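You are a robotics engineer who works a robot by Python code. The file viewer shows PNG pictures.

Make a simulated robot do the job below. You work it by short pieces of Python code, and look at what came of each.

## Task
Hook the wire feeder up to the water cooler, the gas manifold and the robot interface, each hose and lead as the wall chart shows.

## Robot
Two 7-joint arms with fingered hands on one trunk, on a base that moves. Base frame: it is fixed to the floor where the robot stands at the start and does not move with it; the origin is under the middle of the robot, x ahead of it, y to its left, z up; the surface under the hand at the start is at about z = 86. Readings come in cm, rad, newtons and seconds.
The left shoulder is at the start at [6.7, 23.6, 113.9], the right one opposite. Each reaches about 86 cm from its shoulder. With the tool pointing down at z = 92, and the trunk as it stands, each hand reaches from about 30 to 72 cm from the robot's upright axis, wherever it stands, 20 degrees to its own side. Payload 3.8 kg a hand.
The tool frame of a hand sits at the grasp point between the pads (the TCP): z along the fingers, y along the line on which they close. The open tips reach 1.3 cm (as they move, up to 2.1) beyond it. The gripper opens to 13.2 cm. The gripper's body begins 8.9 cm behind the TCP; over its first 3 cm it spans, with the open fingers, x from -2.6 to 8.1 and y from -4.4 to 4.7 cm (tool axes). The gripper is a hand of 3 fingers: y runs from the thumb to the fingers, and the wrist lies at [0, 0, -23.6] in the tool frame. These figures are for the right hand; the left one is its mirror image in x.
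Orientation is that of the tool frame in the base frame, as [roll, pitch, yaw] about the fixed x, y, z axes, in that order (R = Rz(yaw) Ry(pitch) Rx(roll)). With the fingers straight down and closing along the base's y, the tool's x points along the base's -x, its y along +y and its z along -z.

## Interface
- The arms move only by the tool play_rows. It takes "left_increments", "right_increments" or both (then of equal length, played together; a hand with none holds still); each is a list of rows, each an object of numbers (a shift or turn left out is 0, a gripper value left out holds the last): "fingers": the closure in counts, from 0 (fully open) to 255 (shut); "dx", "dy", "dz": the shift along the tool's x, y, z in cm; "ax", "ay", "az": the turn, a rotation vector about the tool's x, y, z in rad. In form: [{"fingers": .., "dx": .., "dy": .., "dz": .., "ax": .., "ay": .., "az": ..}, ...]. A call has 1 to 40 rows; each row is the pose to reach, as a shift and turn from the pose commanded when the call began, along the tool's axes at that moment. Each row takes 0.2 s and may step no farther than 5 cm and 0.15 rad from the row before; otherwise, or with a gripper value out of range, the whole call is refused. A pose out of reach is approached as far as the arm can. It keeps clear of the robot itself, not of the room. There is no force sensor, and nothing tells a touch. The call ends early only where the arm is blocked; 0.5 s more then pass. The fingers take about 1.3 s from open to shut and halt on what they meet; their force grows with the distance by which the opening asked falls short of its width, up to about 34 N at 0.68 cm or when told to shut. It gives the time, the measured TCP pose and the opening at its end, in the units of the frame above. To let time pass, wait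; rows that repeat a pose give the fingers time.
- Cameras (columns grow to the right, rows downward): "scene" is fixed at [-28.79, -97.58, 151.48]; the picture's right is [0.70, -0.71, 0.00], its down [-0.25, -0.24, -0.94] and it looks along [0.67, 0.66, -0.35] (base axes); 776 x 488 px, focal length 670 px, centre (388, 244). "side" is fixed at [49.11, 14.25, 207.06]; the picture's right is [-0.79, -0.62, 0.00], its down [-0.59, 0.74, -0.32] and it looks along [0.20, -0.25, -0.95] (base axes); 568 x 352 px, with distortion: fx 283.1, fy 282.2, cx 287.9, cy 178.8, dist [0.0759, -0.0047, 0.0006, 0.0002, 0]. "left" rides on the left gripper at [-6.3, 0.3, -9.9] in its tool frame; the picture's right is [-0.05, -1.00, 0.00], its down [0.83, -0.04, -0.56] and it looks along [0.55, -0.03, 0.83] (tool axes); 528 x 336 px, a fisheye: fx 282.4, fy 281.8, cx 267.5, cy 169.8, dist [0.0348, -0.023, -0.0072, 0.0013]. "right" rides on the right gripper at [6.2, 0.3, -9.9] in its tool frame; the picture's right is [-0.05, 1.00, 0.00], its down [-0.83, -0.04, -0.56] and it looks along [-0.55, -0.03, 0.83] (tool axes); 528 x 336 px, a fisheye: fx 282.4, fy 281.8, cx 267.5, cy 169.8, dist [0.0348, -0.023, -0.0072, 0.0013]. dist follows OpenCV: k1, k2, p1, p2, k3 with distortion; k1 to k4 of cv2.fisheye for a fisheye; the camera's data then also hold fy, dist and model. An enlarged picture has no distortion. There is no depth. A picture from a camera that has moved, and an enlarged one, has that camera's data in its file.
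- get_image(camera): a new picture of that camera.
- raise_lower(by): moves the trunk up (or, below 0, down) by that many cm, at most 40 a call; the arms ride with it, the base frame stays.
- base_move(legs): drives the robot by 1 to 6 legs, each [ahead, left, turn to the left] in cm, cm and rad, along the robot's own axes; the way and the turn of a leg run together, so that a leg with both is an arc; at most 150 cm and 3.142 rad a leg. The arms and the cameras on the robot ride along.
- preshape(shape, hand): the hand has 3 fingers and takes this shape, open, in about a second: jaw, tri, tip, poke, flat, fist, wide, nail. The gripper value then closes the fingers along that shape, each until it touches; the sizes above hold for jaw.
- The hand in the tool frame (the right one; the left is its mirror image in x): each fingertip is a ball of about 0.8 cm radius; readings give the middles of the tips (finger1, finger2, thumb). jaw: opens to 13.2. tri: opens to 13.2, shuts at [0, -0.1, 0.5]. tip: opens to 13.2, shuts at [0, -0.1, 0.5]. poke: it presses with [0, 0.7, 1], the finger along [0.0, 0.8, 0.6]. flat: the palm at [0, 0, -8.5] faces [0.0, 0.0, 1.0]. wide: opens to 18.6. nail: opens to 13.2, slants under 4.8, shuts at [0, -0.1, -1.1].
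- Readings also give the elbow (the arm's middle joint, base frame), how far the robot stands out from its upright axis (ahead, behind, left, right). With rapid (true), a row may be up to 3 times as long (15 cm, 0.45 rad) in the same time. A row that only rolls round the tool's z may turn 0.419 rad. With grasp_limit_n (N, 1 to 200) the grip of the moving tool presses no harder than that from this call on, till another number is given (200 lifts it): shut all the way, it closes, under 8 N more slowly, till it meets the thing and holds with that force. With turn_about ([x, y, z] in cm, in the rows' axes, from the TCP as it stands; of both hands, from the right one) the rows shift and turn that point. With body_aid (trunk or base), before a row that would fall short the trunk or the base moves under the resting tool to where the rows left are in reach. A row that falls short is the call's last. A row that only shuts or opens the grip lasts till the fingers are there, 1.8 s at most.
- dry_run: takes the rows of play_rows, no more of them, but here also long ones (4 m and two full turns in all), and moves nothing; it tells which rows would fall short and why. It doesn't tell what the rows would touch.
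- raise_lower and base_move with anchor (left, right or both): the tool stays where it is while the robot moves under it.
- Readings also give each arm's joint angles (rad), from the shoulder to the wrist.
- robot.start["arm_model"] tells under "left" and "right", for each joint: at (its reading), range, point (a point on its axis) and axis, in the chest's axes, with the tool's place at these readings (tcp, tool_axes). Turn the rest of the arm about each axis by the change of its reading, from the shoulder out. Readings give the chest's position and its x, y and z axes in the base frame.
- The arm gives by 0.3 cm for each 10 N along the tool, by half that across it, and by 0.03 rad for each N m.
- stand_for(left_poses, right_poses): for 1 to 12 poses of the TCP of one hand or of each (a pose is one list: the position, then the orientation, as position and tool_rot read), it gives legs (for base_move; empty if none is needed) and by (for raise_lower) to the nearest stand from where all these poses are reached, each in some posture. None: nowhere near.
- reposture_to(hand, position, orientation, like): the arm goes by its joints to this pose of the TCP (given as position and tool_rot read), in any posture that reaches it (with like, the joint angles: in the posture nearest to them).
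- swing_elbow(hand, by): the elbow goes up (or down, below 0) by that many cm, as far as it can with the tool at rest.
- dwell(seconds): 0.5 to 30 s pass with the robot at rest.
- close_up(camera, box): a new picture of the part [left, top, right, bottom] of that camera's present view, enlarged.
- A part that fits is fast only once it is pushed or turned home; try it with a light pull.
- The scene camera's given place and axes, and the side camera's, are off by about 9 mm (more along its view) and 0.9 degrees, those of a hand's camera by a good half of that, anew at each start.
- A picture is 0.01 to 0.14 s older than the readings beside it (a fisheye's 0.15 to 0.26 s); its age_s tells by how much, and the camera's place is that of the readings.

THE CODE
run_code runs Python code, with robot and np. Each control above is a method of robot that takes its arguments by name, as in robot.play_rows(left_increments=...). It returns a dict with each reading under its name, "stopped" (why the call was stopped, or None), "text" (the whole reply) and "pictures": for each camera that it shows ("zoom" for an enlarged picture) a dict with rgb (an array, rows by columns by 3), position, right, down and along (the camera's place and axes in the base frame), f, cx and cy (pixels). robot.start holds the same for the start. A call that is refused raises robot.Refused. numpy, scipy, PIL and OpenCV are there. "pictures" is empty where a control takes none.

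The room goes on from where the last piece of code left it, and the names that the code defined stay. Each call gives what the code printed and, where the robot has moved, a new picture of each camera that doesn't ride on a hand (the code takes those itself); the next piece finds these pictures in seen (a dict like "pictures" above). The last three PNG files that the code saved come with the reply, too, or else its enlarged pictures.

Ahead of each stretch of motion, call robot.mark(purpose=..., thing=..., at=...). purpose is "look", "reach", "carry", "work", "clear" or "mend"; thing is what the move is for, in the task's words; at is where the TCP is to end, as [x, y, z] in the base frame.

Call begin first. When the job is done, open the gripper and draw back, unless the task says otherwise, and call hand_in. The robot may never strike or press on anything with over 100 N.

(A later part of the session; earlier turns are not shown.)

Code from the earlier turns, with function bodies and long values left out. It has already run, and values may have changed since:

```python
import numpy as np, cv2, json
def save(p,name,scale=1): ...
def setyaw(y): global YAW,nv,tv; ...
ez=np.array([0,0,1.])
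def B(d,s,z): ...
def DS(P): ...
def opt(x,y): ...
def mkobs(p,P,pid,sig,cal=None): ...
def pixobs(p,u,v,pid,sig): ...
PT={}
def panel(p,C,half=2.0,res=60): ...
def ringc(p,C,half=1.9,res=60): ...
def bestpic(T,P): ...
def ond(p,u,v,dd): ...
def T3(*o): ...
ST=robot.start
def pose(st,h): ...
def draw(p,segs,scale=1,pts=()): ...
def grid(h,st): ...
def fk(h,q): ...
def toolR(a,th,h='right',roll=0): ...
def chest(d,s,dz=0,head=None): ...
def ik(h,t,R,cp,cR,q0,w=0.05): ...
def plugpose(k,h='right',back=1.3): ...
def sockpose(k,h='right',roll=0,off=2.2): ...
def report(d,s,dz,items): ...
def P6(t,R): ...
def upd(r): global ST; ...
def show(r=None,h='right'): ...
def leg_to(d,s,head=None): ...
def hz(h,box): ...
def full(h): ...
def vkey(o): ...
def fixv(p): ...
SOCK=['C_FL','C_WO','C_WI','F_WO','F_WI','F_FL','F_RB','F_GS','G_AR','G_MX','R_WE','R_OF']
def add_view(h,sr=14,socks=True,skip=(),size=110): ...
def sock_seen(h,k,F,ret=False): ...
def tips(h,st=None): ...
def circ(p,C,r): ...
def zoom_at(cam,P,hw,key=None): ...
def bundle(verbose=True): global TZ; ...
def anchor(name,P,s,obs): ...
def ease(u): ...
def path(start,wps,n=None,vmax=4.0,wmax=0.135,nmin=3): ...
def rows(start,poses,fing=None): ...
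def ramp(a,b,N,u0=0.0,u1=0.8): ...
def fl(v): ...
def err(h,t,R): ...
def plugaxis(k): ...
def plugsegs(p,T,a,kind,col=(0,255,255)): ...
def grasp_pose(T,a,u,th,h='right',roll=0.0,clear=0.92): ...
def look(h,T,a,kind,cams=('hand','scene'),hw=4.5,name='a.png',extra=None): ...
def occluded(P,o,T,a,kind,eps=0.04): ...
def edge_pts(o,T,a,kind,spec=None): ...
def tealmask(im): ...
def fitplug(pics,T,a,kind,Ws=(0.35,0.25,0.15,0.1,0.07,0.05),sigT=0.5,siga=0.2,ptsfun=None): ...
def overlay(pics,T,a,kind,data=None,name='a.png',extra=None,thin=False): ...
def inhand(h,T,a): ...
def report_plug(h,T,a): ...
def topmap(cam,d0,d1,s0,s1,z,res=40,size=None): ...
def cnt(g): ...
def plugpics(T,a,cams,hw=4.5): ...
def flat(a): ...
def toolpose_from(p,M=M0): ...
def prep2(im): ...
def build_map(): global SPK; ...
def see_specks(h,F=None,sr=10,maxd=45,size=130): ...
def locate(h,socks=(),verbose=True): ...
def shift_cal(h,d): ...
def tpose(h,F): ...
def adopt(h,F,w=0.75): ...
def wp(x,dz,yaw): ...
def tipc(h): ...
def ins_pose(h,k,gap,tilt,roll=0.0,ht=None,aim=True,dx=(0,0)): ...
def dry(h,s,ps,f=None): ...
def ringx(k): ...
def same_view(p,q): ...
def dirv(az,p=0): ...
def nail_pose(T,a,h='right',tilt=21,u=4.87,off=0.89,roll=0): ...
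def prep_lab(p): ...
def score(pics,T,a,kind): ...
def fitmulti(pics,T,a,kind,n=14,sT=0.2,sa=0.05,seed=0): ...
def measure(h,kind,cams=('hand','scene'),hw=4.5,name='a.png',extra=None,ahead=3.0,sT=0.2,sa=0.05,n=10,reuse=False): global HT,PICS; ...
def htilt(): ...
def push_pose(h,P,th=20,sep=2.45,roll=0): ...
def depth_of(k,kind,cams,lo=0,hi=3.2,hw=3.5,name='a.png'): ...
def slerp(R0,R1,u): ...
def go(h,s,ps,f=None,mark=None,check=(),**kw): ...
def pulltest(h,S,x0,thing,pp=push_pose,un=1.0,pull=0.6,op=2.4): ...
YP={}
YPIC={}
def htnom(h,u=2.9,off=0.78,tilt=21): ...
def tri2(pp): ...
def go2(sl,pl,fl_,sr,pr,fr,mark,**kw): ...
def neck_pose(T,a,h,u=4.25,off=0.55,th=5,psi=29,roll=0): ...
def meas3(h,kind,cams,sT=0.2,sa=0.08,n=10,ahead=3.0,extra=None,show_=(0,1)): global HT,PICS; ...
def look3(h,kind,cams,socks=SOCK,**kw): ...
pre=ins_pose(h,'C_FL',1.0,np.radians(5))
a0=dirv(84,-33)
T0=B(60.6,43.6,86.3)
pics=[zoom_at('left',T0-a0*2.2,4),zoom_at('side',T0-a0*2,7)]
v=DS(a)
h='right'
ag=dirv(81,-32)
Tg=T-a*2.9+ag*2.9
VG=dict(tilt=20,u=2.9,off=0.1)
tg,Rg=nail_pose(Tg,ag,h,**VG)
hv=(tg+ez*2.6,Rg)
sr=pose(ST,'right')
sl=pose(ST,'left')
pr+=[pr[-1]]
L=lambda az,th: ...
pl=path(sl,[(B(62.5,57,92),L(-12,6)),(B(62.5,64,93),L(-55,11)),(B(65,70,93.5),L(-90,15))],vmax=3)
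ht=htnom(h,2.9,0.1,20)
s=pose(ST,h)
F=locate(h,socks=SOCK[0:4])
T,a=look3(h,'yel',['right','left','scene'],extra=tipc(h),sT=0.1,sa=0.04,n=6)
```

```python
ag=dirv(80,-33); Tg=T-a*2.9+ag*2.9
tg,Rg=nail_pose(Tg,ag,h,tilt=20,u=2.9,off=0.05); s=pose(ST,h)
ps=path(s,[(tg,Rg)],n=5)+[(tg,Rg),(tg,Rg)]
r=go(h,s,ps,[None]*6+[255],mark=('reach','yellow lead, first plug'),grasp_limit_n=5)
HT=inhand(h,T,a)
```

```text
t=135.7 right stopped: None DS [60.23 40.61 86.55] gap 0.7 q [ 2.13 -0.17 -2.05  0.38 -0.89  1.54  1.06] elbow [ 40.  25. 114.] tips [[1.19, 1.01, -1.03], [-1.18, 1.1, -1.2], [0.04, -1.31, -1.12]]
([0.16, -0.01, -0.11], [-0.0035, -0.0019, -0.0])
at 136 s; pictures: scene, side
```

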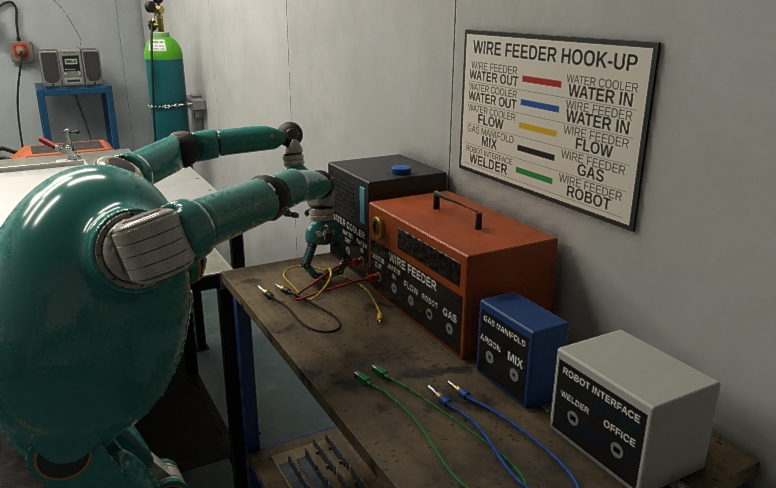

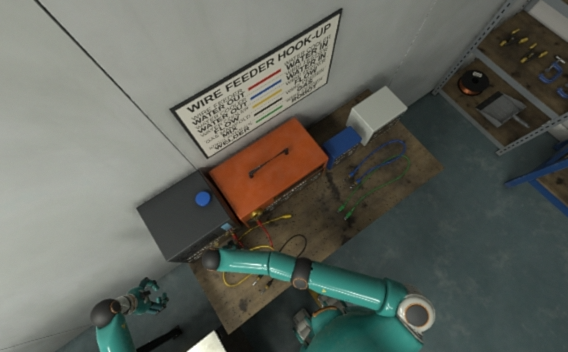

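```python
T,a=look3(h,'yel',['right','left','scene'],extra=tipc(h),sT=0.15,sa=0.1,n=8)
```

```text
picture - reading [-0.16 -0.08 -0.06] [0.0002 0.0017 0.0011]
scores [205, 204, 204, 204, 204, 204] spread [0.0, 0.05, 0.03, 0.03, 0.03, 0.03]
tip [61.04 43.07 86.12] az 67.7 pitch -35.0 | in hand [-2.66 -0.48 -0.23] tilt 22.5 yaw -10.0
   finger u 4.06 lateral 0.78 above -0.73   finger u 1.98 lateral 1.24 above 0.22   finger u 2.65 lateral -1.29 above -0.11
at 136 s; pictures: a.png
```

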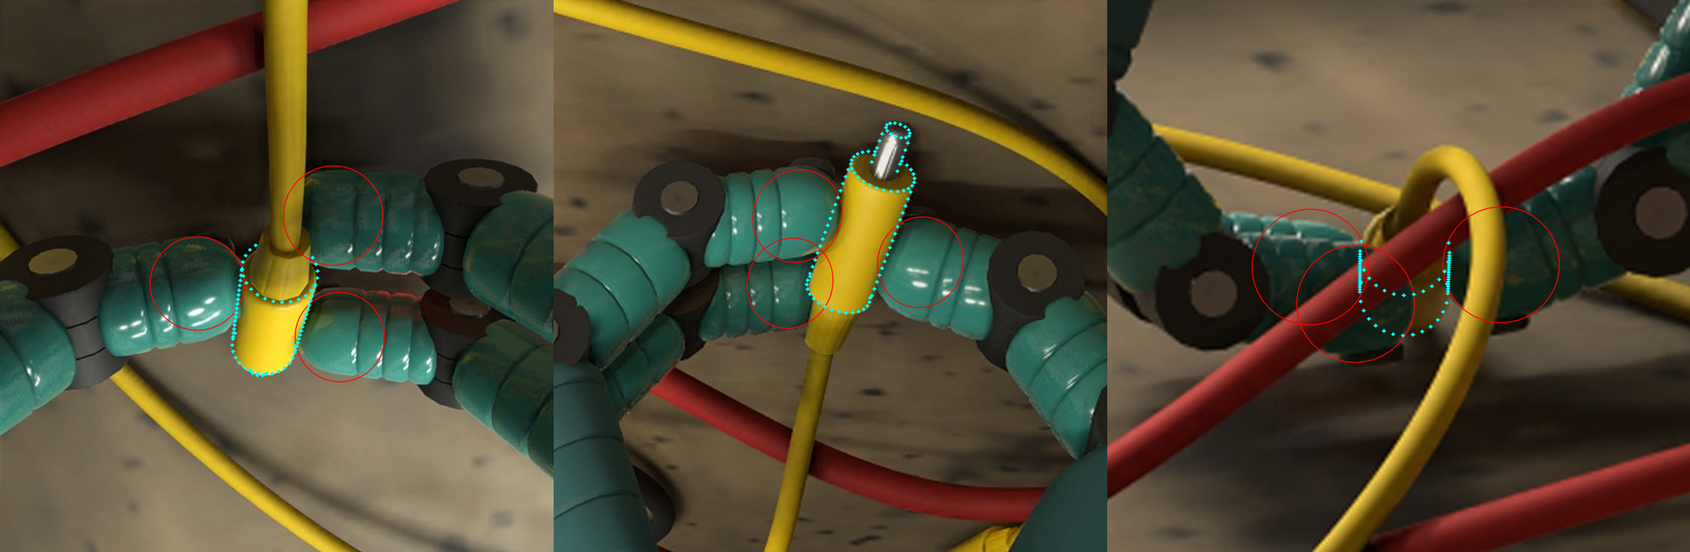

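```python
s=pose(ST,h)
ps=[(s[0]+ez*z,s[1]) for z in (0.0,0.4,1.0,1.4,1.5,1.5)]
r=go(h,s,ps,[255]*6,mark=('carry','yellow lead, first plug, to water cooler FLOW',pre[0]),grasp_limit_n=9)
```

```text
t=137.0 right stopped: None DS [60.05 40.72 88.17] gap 0.58 q [ 2.15 -0.16 -2.04  0.38 -0.88  1.57  1.06] elbow [ 40.  25. 115.] tips [[1.15, 0.9, -1.24], [-1.16, 1.01, -1.07], [0.04, -1.31, -1.12]]
([-0.06, 0.17, 0.16], [0.0, 0.0, 0.0])
at 137 s; pictures: scene, side
```

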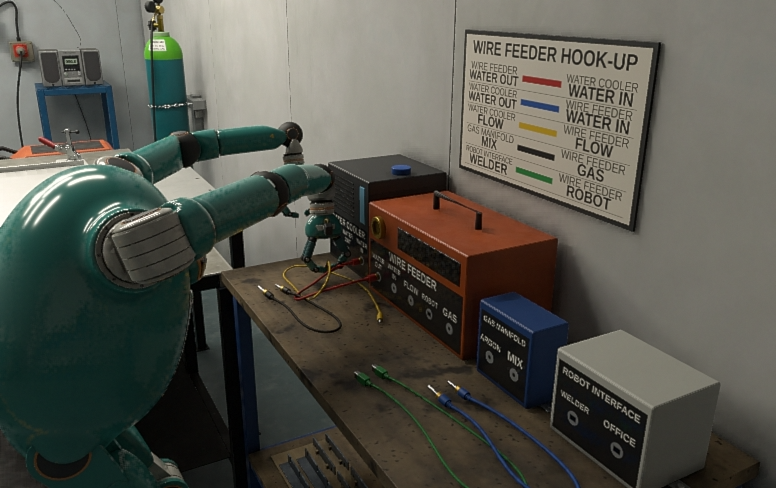

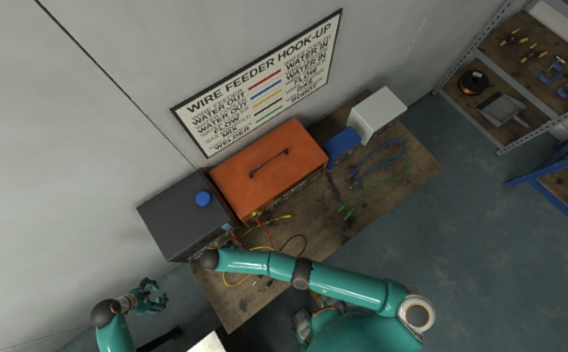

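```python
T,a=look3(h,'yel',['right','left','scene'],extra=tipc(h),sT=0.15,sa=0.1,n=8)
```

```text
picture - reading [ 0.11 -0.13 -0.22] [0.0009 0.0019 0.0014]
scores [187, 187, 187, 187, 186, 186] spread [0.0, 0.06, 0.06, 0.07, 0.07, 0.07]
tip [61.13 43.07 87.44] az 66.9 pitch -39.3 | in hand [-2.64 -0.56 -0.04] tilt 26.9 yaw -10.0
   finger u 4.12 lateral 0.75 above -0.63   finger u 2.03 lateral 1.22 above 0.13   finger u 2.71 lateral -1.22 above -0.12
at 137 s; pictures: a.png
```

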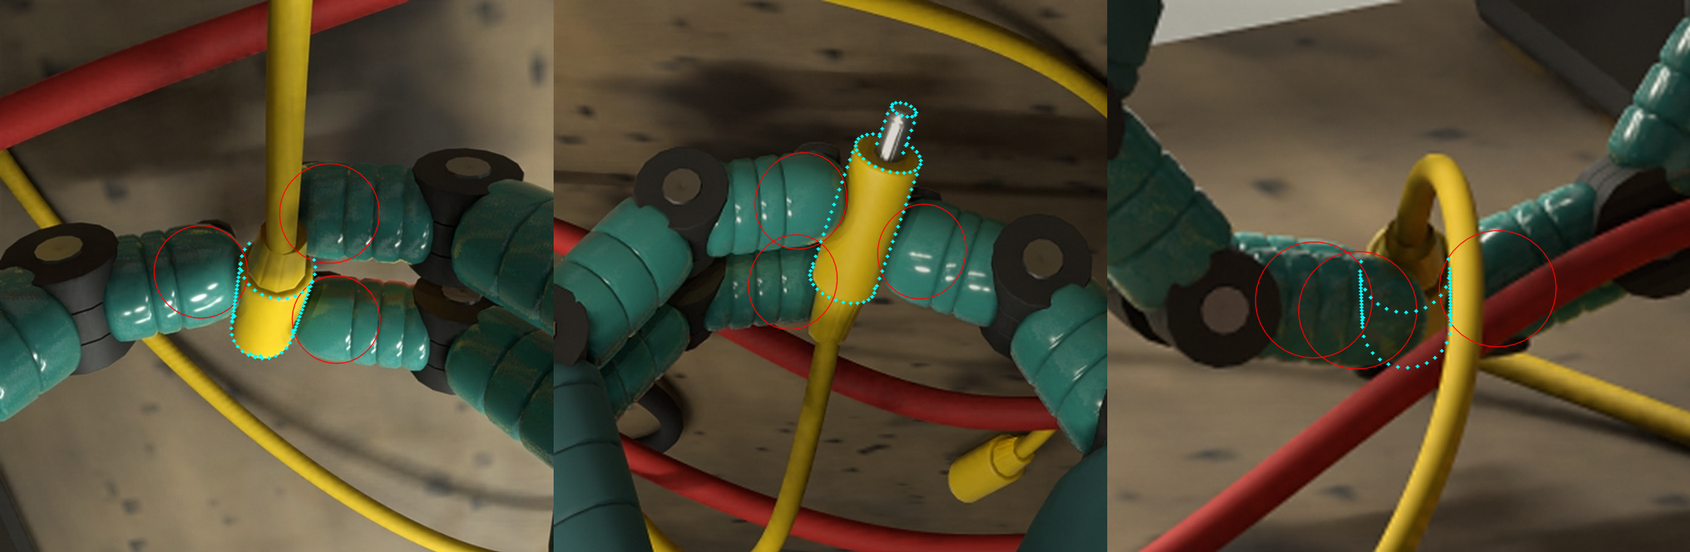

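```python
s=pose(ST,h); Rr=lambda az,th,roll=0:toolR(dirv(az,0),np.radians(th),'right',np.radians(roll))
wps=[(B(58.5,38,94),Rr(72,2)),(B(56.5,27,100.5),Rr(55,18)),(B(55,10,105),Rr(35,26))]
ps=path(s,wps,vmax=2.8); ps+=[ps[-1]]; print(len(ps))
r=go(h,s,ps,None,mark=('carry','yellow lead, first plug, to water cooler FLOW (drawing slack)',pre[0]),grasp_limit_n=7)
```

```text
19
t=141.1 right stopped: None DS [ 54.9    9.86 105.05] gap 0.52 q [ 2.61  1.5  -2.04  2.19 -1.32  0.95  2.08] elbow [ 29. -20. 132.] tips [[1.23, 0.89, -1.05], [-1.16, 1.01, -1.07], [0.04, -1.31, -1.12]]
([-0.1, -0.14, 0.05], [-0.0002, 0.0044, -0.0061])
at 141 s; pictures: scene, side
```

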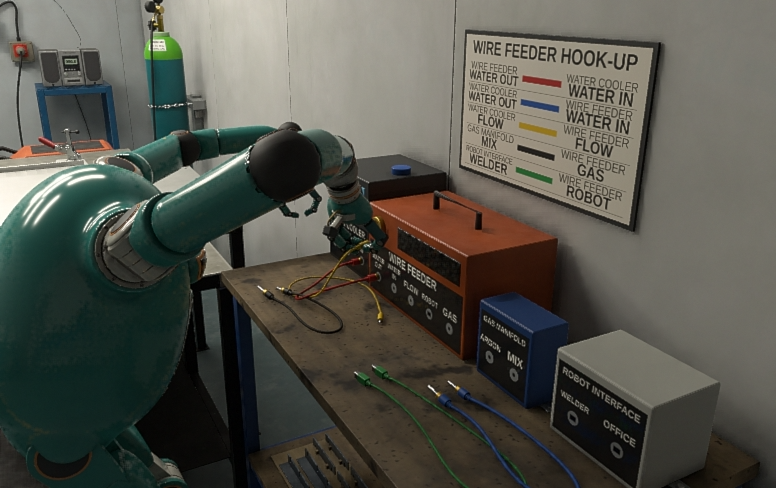

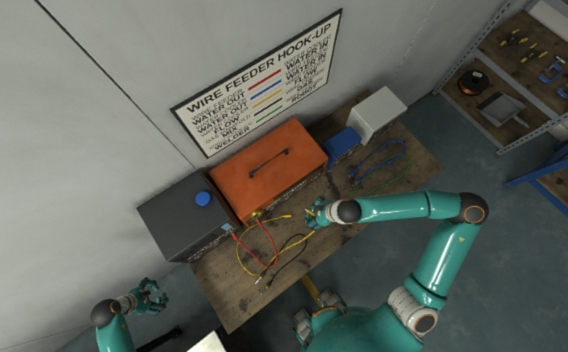

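```python
save(zoom_at('scene',B(54,26,93),26),'b.png',1.7); save(robot.get_image(camera='left')['pictures']['left'],'c.png',2)
T,a=look3(h,'yel',['right','scene','left'],extra=tipc(h),sT=0.15,sa=0.15,n=8)
```

```text
picture - reading [-0.05  0.06  0.05] [-0.0015 -0.0014  0.003 ]
Traceback (most recent call last):
  File "code133", line 9, in look3
    return meas3(h,kind,cams,**kw)
  File "code125", line 5, in meas3
    PICS=[zoom_at(c,T-a*ahead,6 if c in('scene','side') else 4.2) for c in cams]
          ~~~~~~~^^^^^^^^^^^^^^^^^^^^^^^^^^^^^^^^^^^^^^^^^^^^^^^^
  File "code20", line 12, in zoom_at
    p=hz(cam,box)
  File "code19", line 4, in hz
    p=robot.close_up(camera=h,box=[int(round(b)) for b in box])['pictures']['zoom']; p['cam']=h; return p
      ~~~~~~~~~~~~~~^^^^^^^^^^^^^^^^^^^^^^^^^^^^^^^^^^^^^^^^^^^
Refused: 372 is not a number from 0 to 336
at 141 s; pictures: b.png, c.png
```

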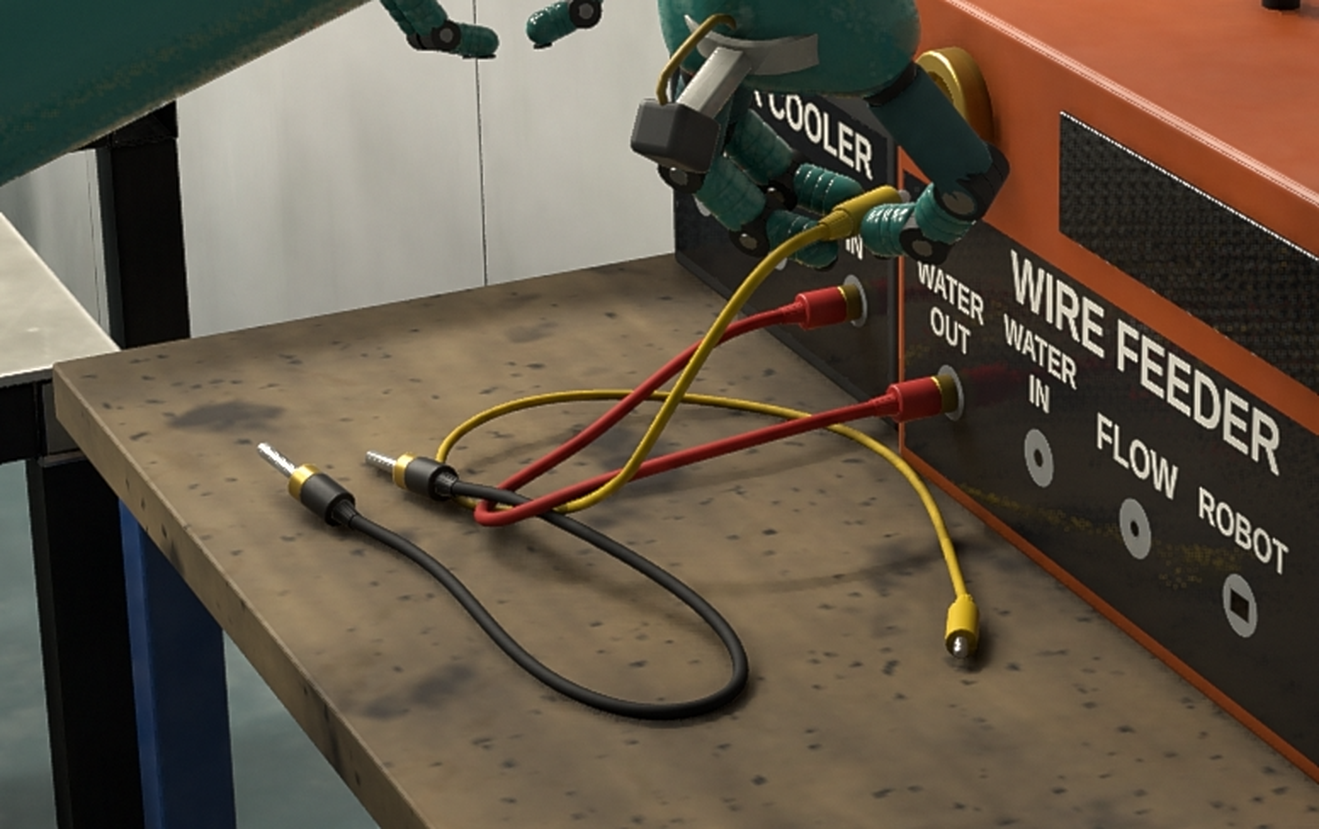

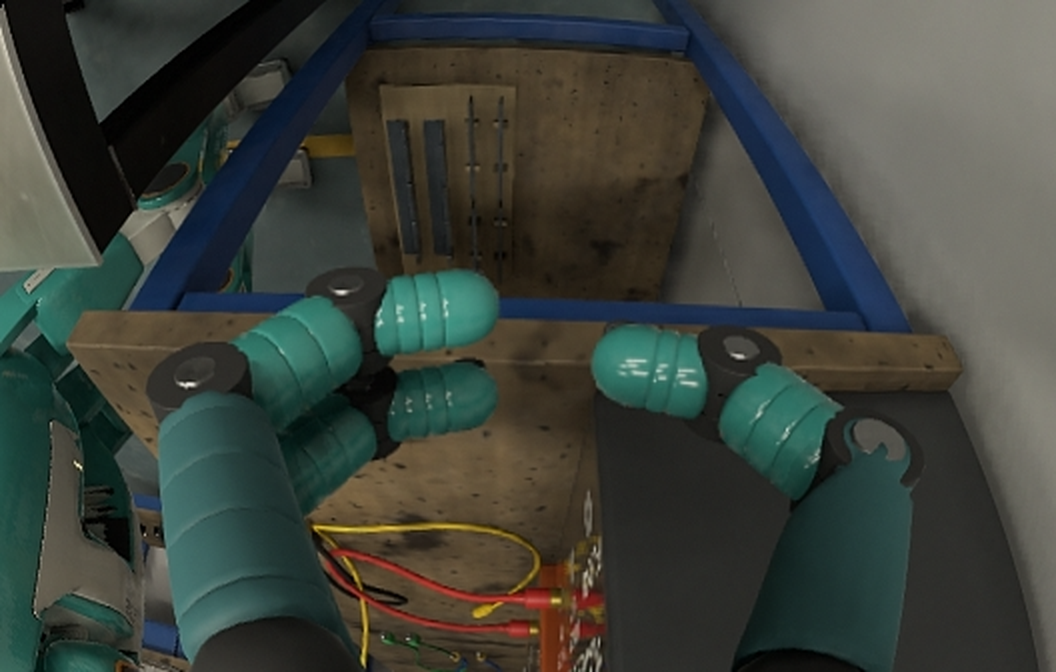

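```python
T,a=look3(h,'yel',['right','scene','side'],extra=tipc(h),sT=0.25,sa=0.2,n=14)
im=topmap('side',72,37,60,2,86.5,res=26); save(im,'b.png')
```

```text
picture - reading [-0.02  0.01  0.01] [-0.0012 -0.0017  0.0031]
code28:20: RuntimeWarning: invalid value encountered in arccos
  ty,u,r,w=spec.T; ang=np.where(ty==0,w*np.arccos(r/D),w)
scores [249, 246, 245, 244, 243, 240] spread [0.0, 0.03, 0.04, 0.04, 0.03, 0.05]
tip [ 57.1   10.71 106.48] az 23.2 pitch 3.5 | in hand [-2.68 -0.62 -0.24] tilt 22.2 yaw -11.5
   finger u 4.15 lateral 0.69 above -0.72   finger u 2.01 lateral 1.23 above 0.09   finger u 2.66 lateral -1.22 above -0.10
at 141 s; pictures: a.png, b.png
```

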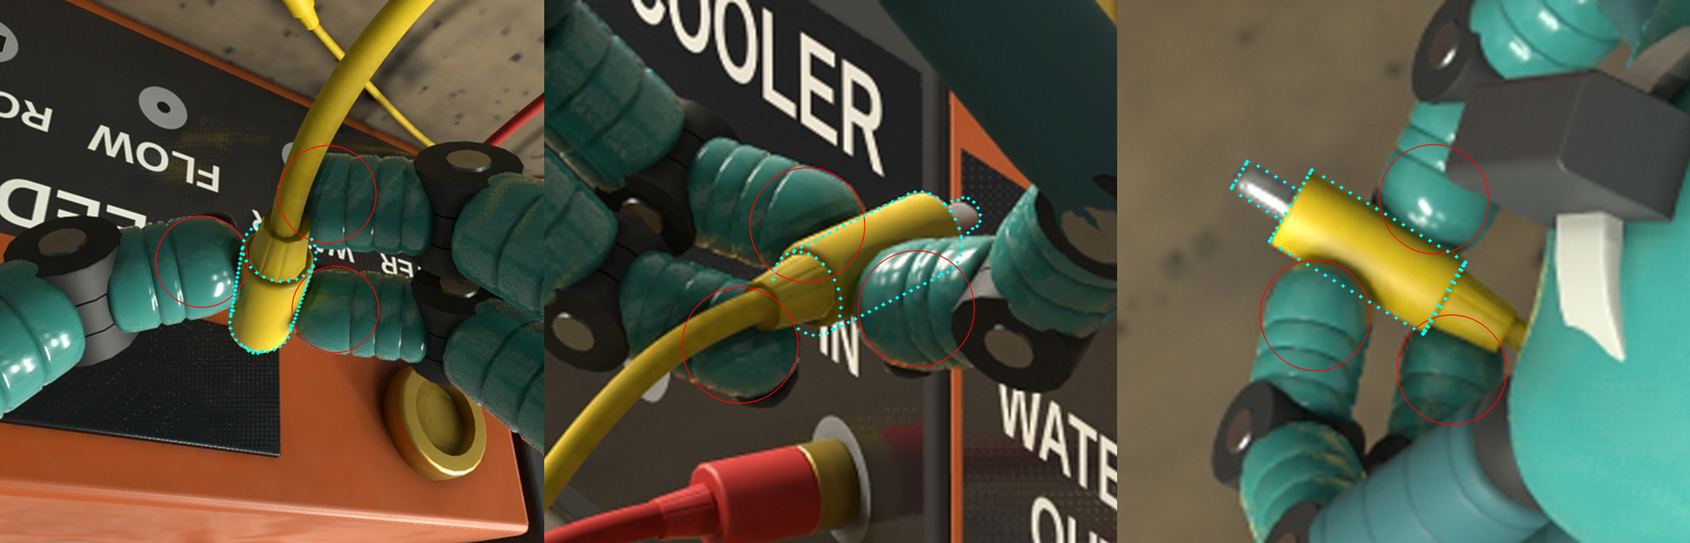

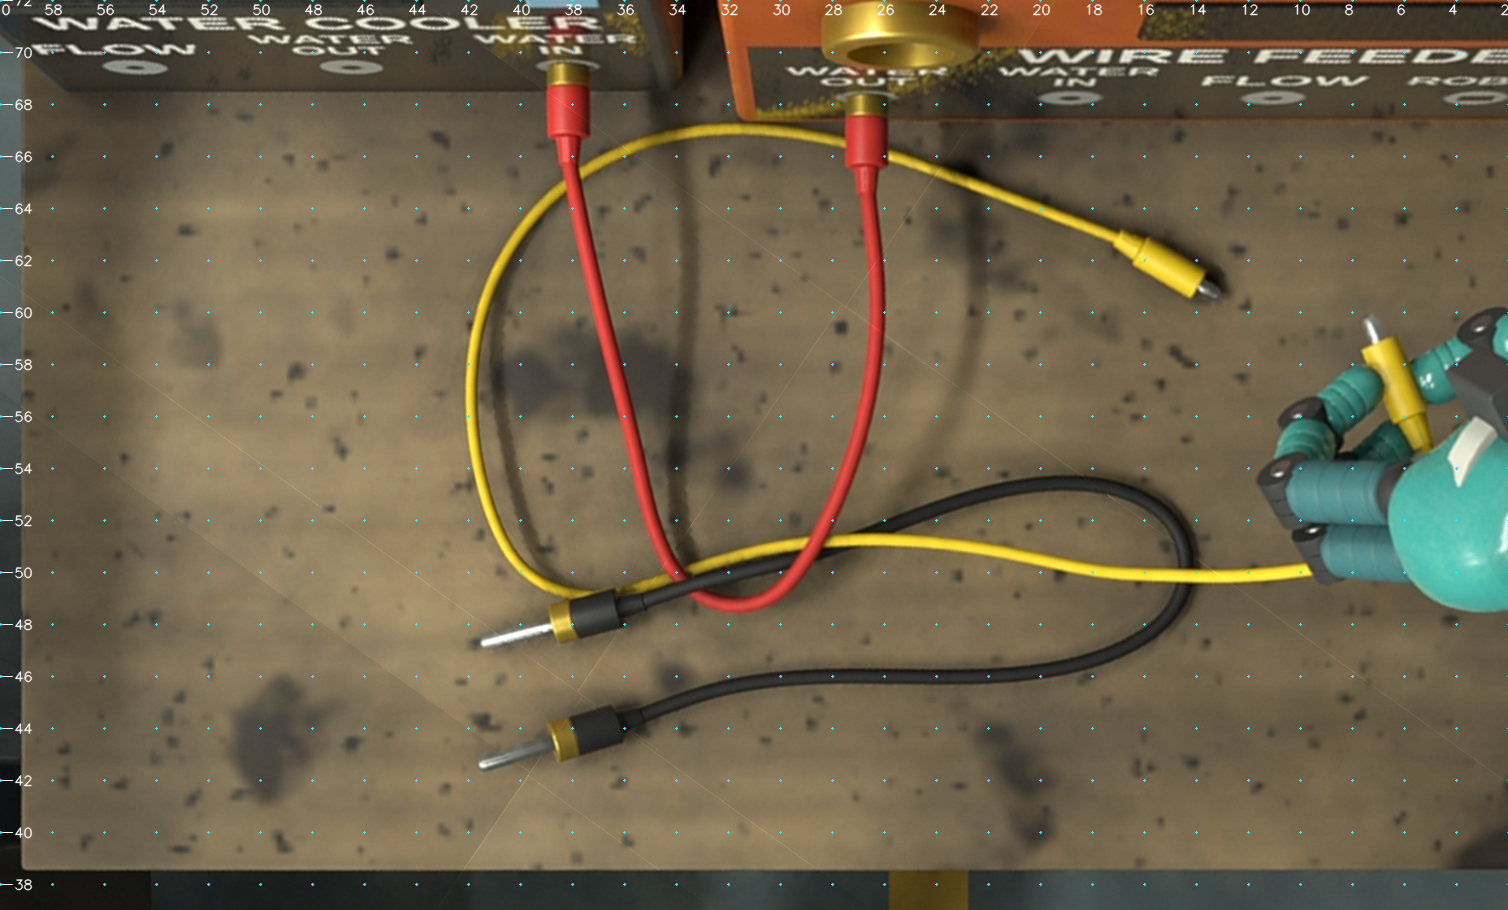

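```python
s=pose(ST,h); RL=np.radians(18)
pre=ins_pose(h,'C_FL',1.5,htilt(),RL)
wps=[(B(54.5,11,111),slerp(s[1],pre[1],0.15)),(B(55,22,115),slerp(s[1],pre[1],0.35)),(B(57,38,112),slerp(s[1],pre[1],0.65)),(B(60.5,50,100),slerp(s[1],pre[1],0.9)),(pre[0]-nv*1.0+ez*1.5,pre[1]),pre]
ps=path(s,wps,vmax=3.3); ps+=[ps[-1]]; print(len(ps))
r=go(h,s,ps,None,mark=('carry','yellow lead, first plug, to water cooler FLOW'),check=[ins_pose(h,'C_FL',-1.5,htilt(),RL)])
```

```text
27
t=146.7 right stopped: None DS [64.46 54.46 89.96] gap 0.37 q [ 2.22  0.03 -1.89  0.92 -1.28  0.72  2.8 ] elbow [ 43.  21. 119.] tips [[1.18, 0.71, -1.19], [-1.16, 1.01, -1.07], [-0.01, -1.29, -1.12]]
([-0.01, 0.15, 0.11], [0.0011, -0.0003, 0.0048])
at 147 s; pictures: scene, side
```

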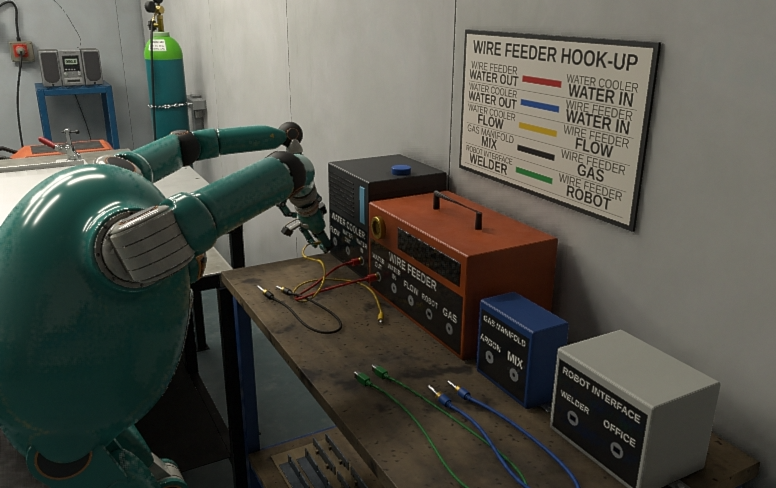

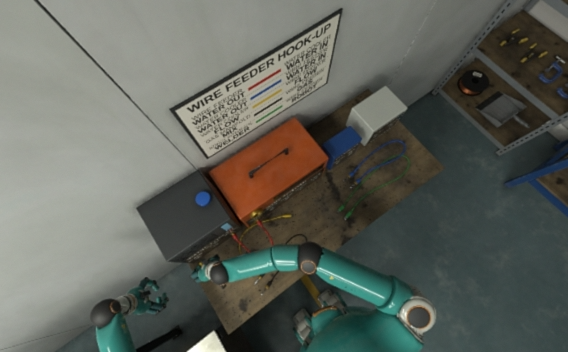

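```python
save(zoom_at('scene',B(56,38,90),22),'b.png',1.7)
T,a=look3(h,'yel',['right','scene','left'],extra=ringx('C_FL'),sT=0.25,sa=0.15,n=12); print(DS(T)-DS(PT['C_FL']))
```

```text
picture - reading [ 0.01 -0.06  0.1 ] [-0.0012  0.0022  0.0007]
scores [145, 145, 143, 131, 128, 127] spread [0.0, 0.03, 0.02, 0.56, 0.17, 0.45]
tip [66.86 54.07 90.96] az 5.4 pitch -7.3 | in hand [-2.53 -0.53 -0.03] tilt 30.8 yaw -8.7
   finger u 3.92 lateral 0.64 above -0.83   finger u 1.92 lateral 1.24 above 0.06   finger u 2.58 lateral -1.15 above -0.22
[-1.57228419  0.26211554 -0.02512248]
at 147 s; pictures: b.png, a.png
```

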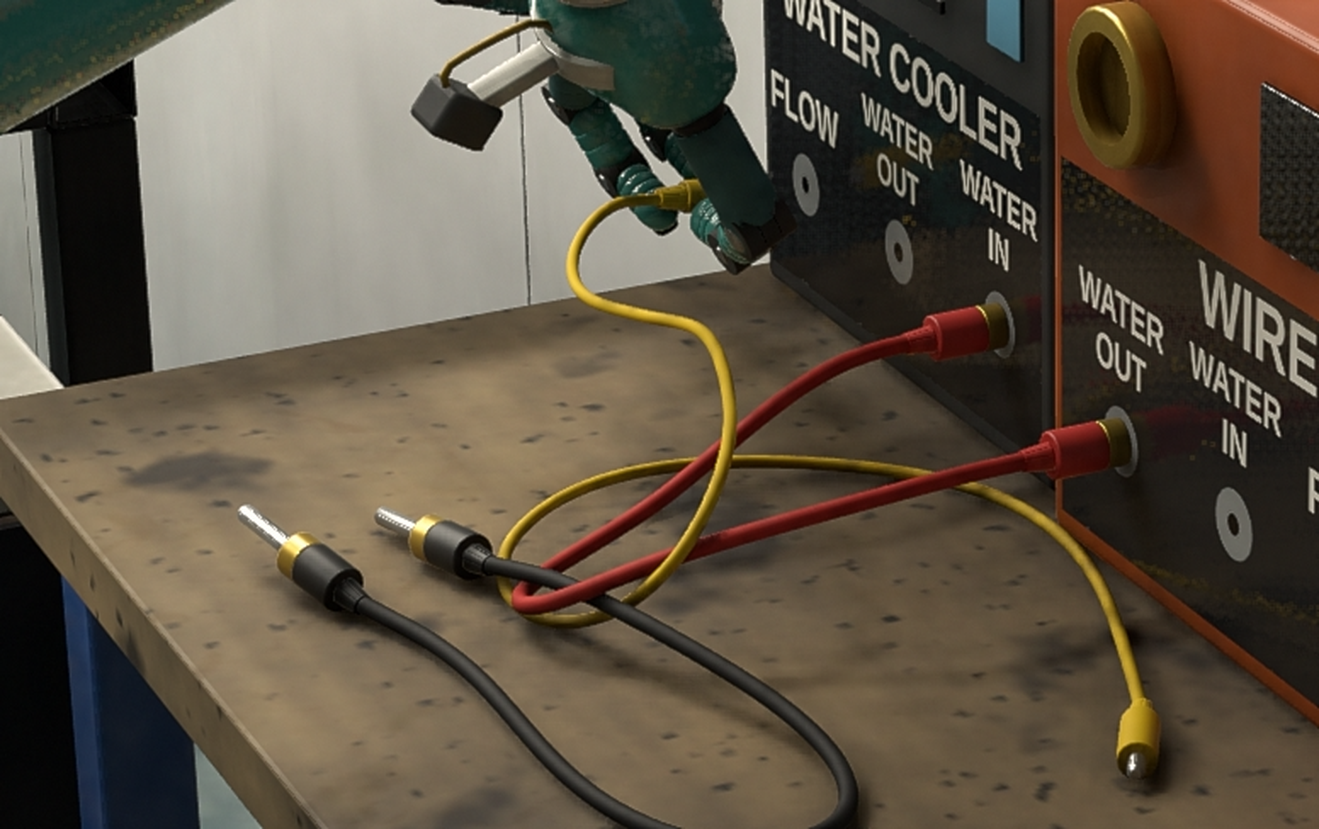

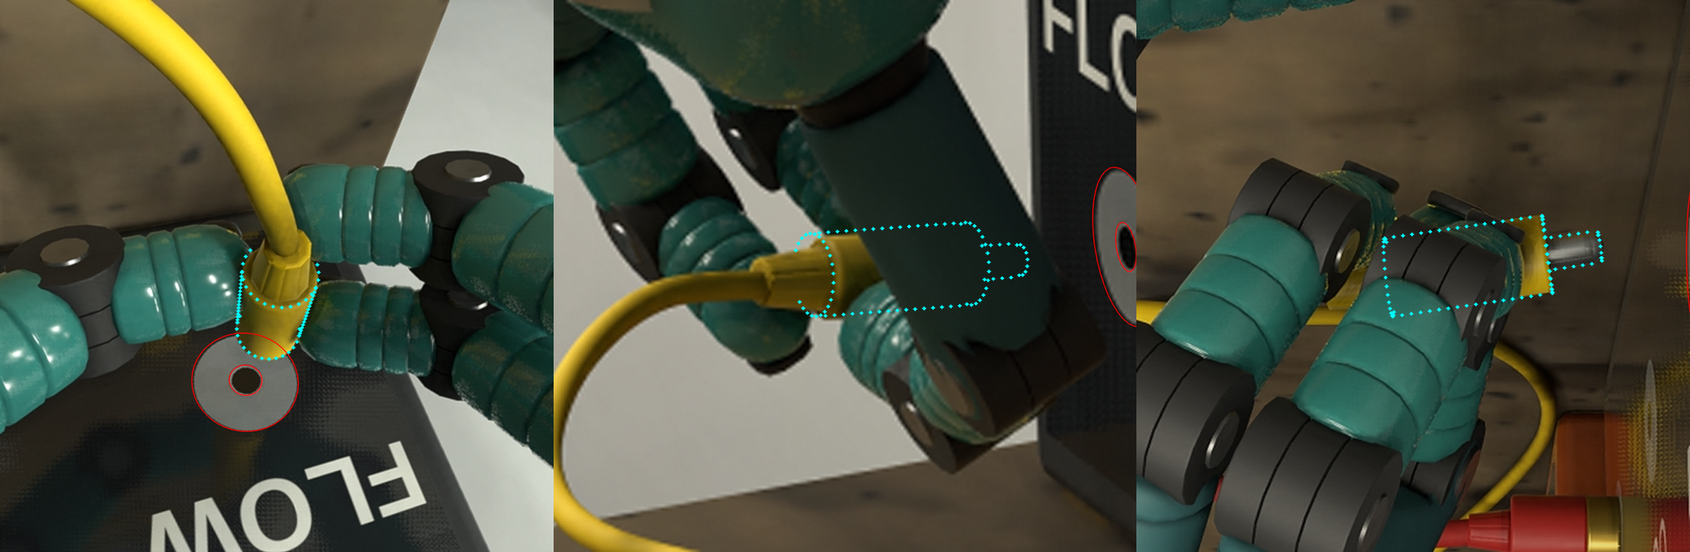

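```python
s=pose(ST,h); th=htilt()+0.015
p1=ins_pose(h,'C_FL',0.4,th,RL)
ps=path(s,[p1],n=4)+[p1]
r=go(h,s,ps,None,mark=('carry','yellow lead, first plug, to water cooler FLOW'),check=[ins_pose(h,'C_FL',-1.5,th,RL)])
```

```text
t=148.2 right stopped: None DS [65.72 54.4  89.61] gap 0.37 q [ 2.47 -0.14 -2.39  0.99 -0.95  0.39  3.03] elbow [ 38.  26. 123.] tips [[1.31, 0.69, -1.09], [-1.16, 1.01, -1.07], [-0.01, -1.29, -1.12]]
([-0.11, -0.01, -0.13], [-0.0008, -0.0049, -0.0059])
at 148 s; pictures: scene, side
```

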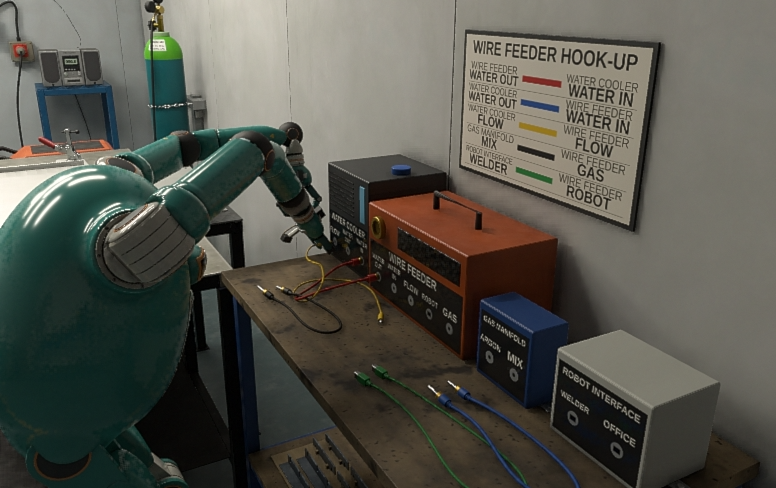

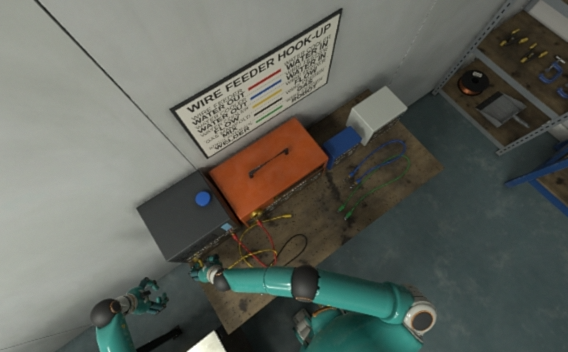

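```python
T,a=look3(h,'yel',['right','scene','left'],extra=ringx('C_FL'),sT=0.12,sa=0.06,n=8,ahead=2); print(DS(T)-DS(PT['C_FL']))
```

```text
picture - reading [ 0.28  0.06 -0.  ] [-0.0006  0.0002  0.0018]
scores [153, 152, 151, 151, 150, 150] spread [0.0, 0.04, 0.04, 0.01, 0.04, 0.04]
tip [68.25 53.82 90.78] az -3.0 pitch 1.2 | in hand [-2.61 -0.58  0.09] tilt 30.0 yaw -10.9
   finger u 4.16 lateral 0.48 above -0.85   finger u 2.11 lateral 1.19 above 0.13   finger u 2.67 lateral -1.21 above -0.10
[-0.17446278  0.00932392 -0.20684541]
at 148 s; pictures: a.png
```

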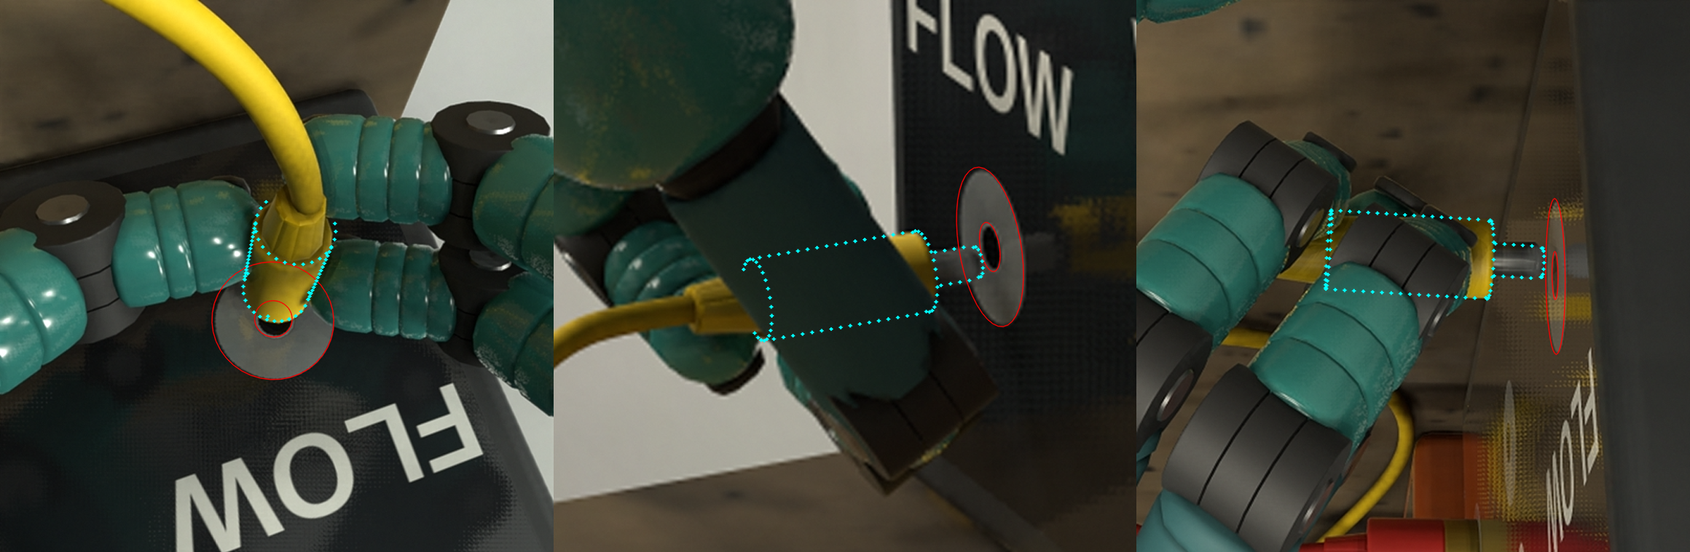

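```python
s=pose(ST,h); th=htilt()
ps=[ins_pose(h,'C_FL',g,th,RL) for g in (0.2,0.15,-0.1,-0.4,-0.7,-1.0,-1.0)]
r=go(h,s,ps,None,mark=('work','yellow lead, first plug, into water cooler FLOW'))
```

```text
t=149.6 right stopped: None DS [66.6  54.33 89.79] gap 0.41 q [ 2.4  -0.09 -2.3   0.94 -0.95  0.44  2.86] elbow [ 40.  24. 122.] tips [[1.2, 0.78, -1.12], [-1.18, 0.98, -1.27], [-0.03, -1.27, -1.21]]
([-0.45, 0.01, -0.07], [0.0032, 0.0071, 0.0053])
at 150 s; pictures: scene, side
```

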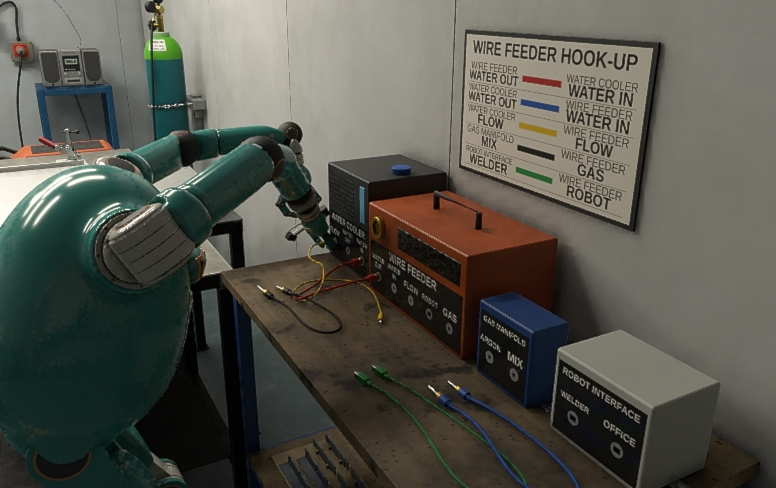

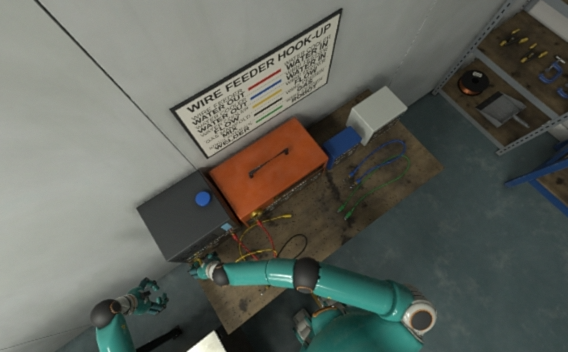

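```python
T,a=look3(h,'yel',['right','scene','left'],extra=ringx('C_FL'),sT=0.2,sa=0.06,n=8,ahead=2); print(DS(T)-DS(PT['C_FL']))
```

```text
picture - reading [-0.05  0.12 -0.  ] [-0.0022 -0.001   0.0008]
scores [149, 148, 147, 147, 135, 135] spread [0.0, 0.02, 0.02, 0.02, 0.27, 0.27]
tip [68.71 53.86 91.  ] az -0.0 pitch -0.8 | in hand [-2.46 -0.56 -0.13] tilt 30.3 yaw -11.4
   finger u 3.85 lateral 0.58 above -0.91   finger u 1.95 lateral 1.16 above 0.18   finger u 2.45 lateral -1.19 above -0.13
[0.27839297 0.04454742 0.0177497 ]
at 150 s; pictures: a.png
```

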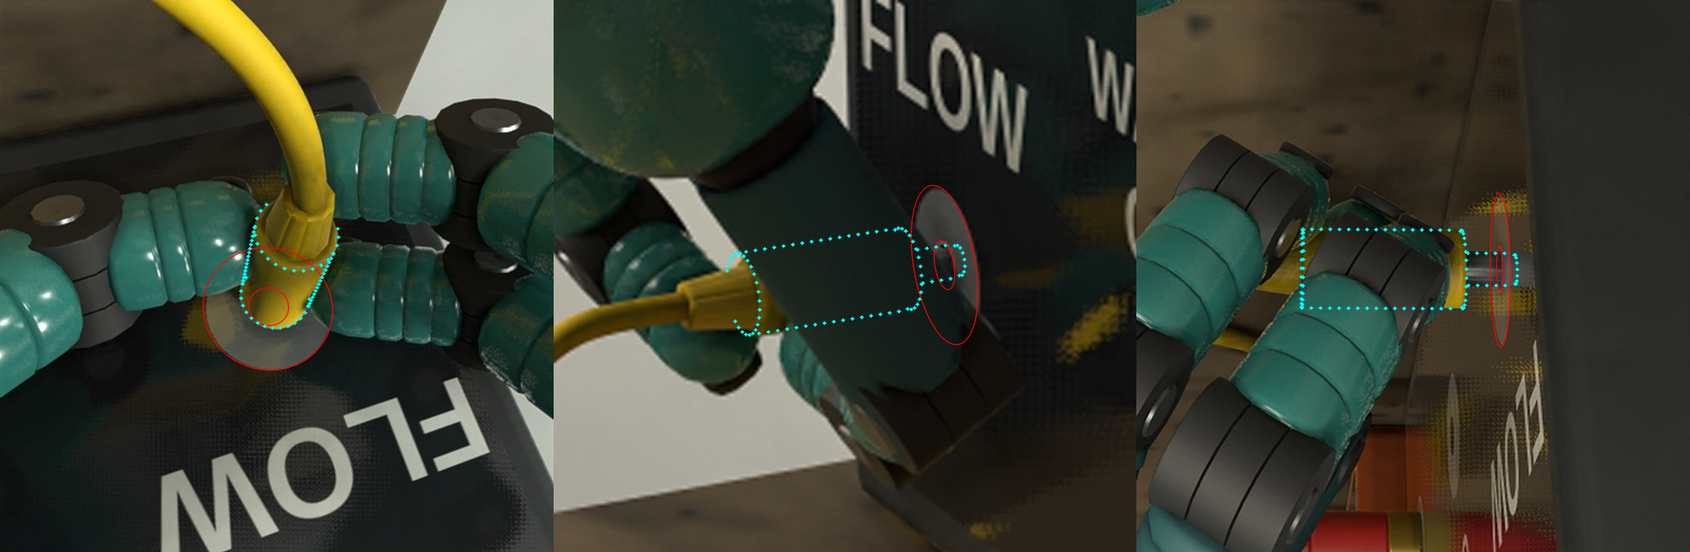

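```python
s0=ps[-1]
pp=[(s0[0]+nv*x,s0[1]) for x in (0.15,0.4,0.65,0.8)]
r=go(h,s0,pp,[255]*4,mark=('work','yellow lead, first plug, push home in water cooler FLOW'),grasp_limit_n=14); s0=pp[-1]
```

```text
t=150.9 right stopped: None DS [67.32 54.52 89.54] gap 0.26 q [ 2.37 -0.09 -2.29  0.88 -0.94  0.46  2.82] elbow [ 40.  24. 121.] tips [[1.2, 0.38, -1.28], [-1.18, 0.98, -1.06], [-0.01, -1.0, -1.39]]
([-0.53, 0.21, -0.32], [-0.0002, 0.0051, 0.0032])
at 151 s; pictures: scene, side
```

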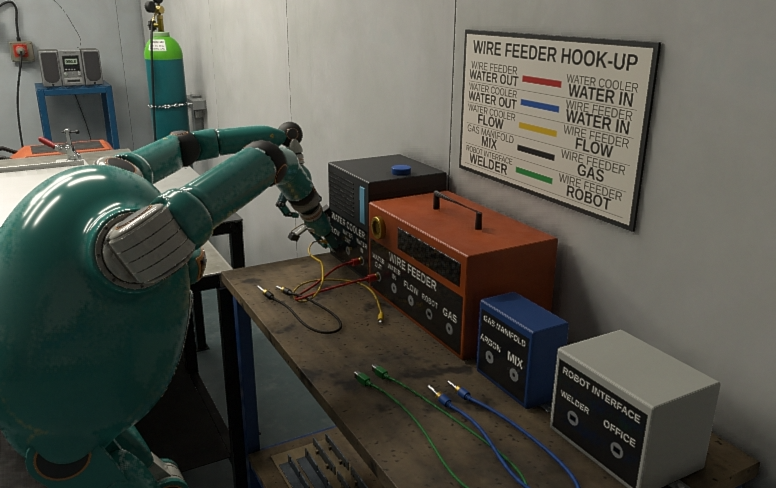

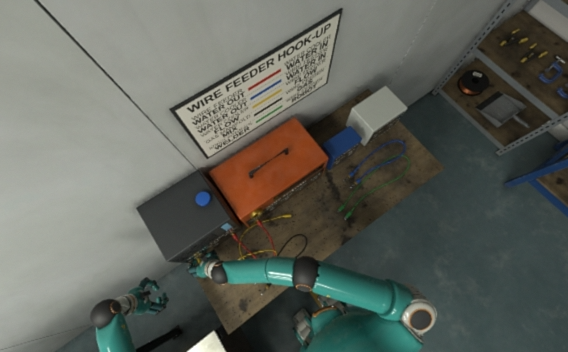

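```python
T,a=look3(h,'yel',['right','scene','left'],extra=ringx('C_FL'),sT=0.25,sa=0.06,n=8,ahead=2); print(DS(T)-DS(PT['C_FL']))
save(zoom_at('left',PT['C_FL']-nv*1,2.2),'b.png',1.5)
```

```text
picture - reading [ 0.09 -0.    0.04] [0.0006 0.0002 0.003 ]
scores [103, 100, 98, 97, 96, 96] spread [0.0, 0.41, 0.31, 0.51, 0.05, 0.23]
tip [69.32 53.91 90.88] az -2.6 pitch -7.6 | in hand [-2.33 -0.54 -0.32] tilt 36.3 yaw -15.7
   finger u 3.53 lateral -0.03 above -1.05   finger u 1.72 lateral 1.06 above -0.24   finger u 2.28 lateral -1.07 above -0.23
[ 0.8929668   0.09821089 -0.10621389]
at 151 s; pictures: a.png, b.png
```

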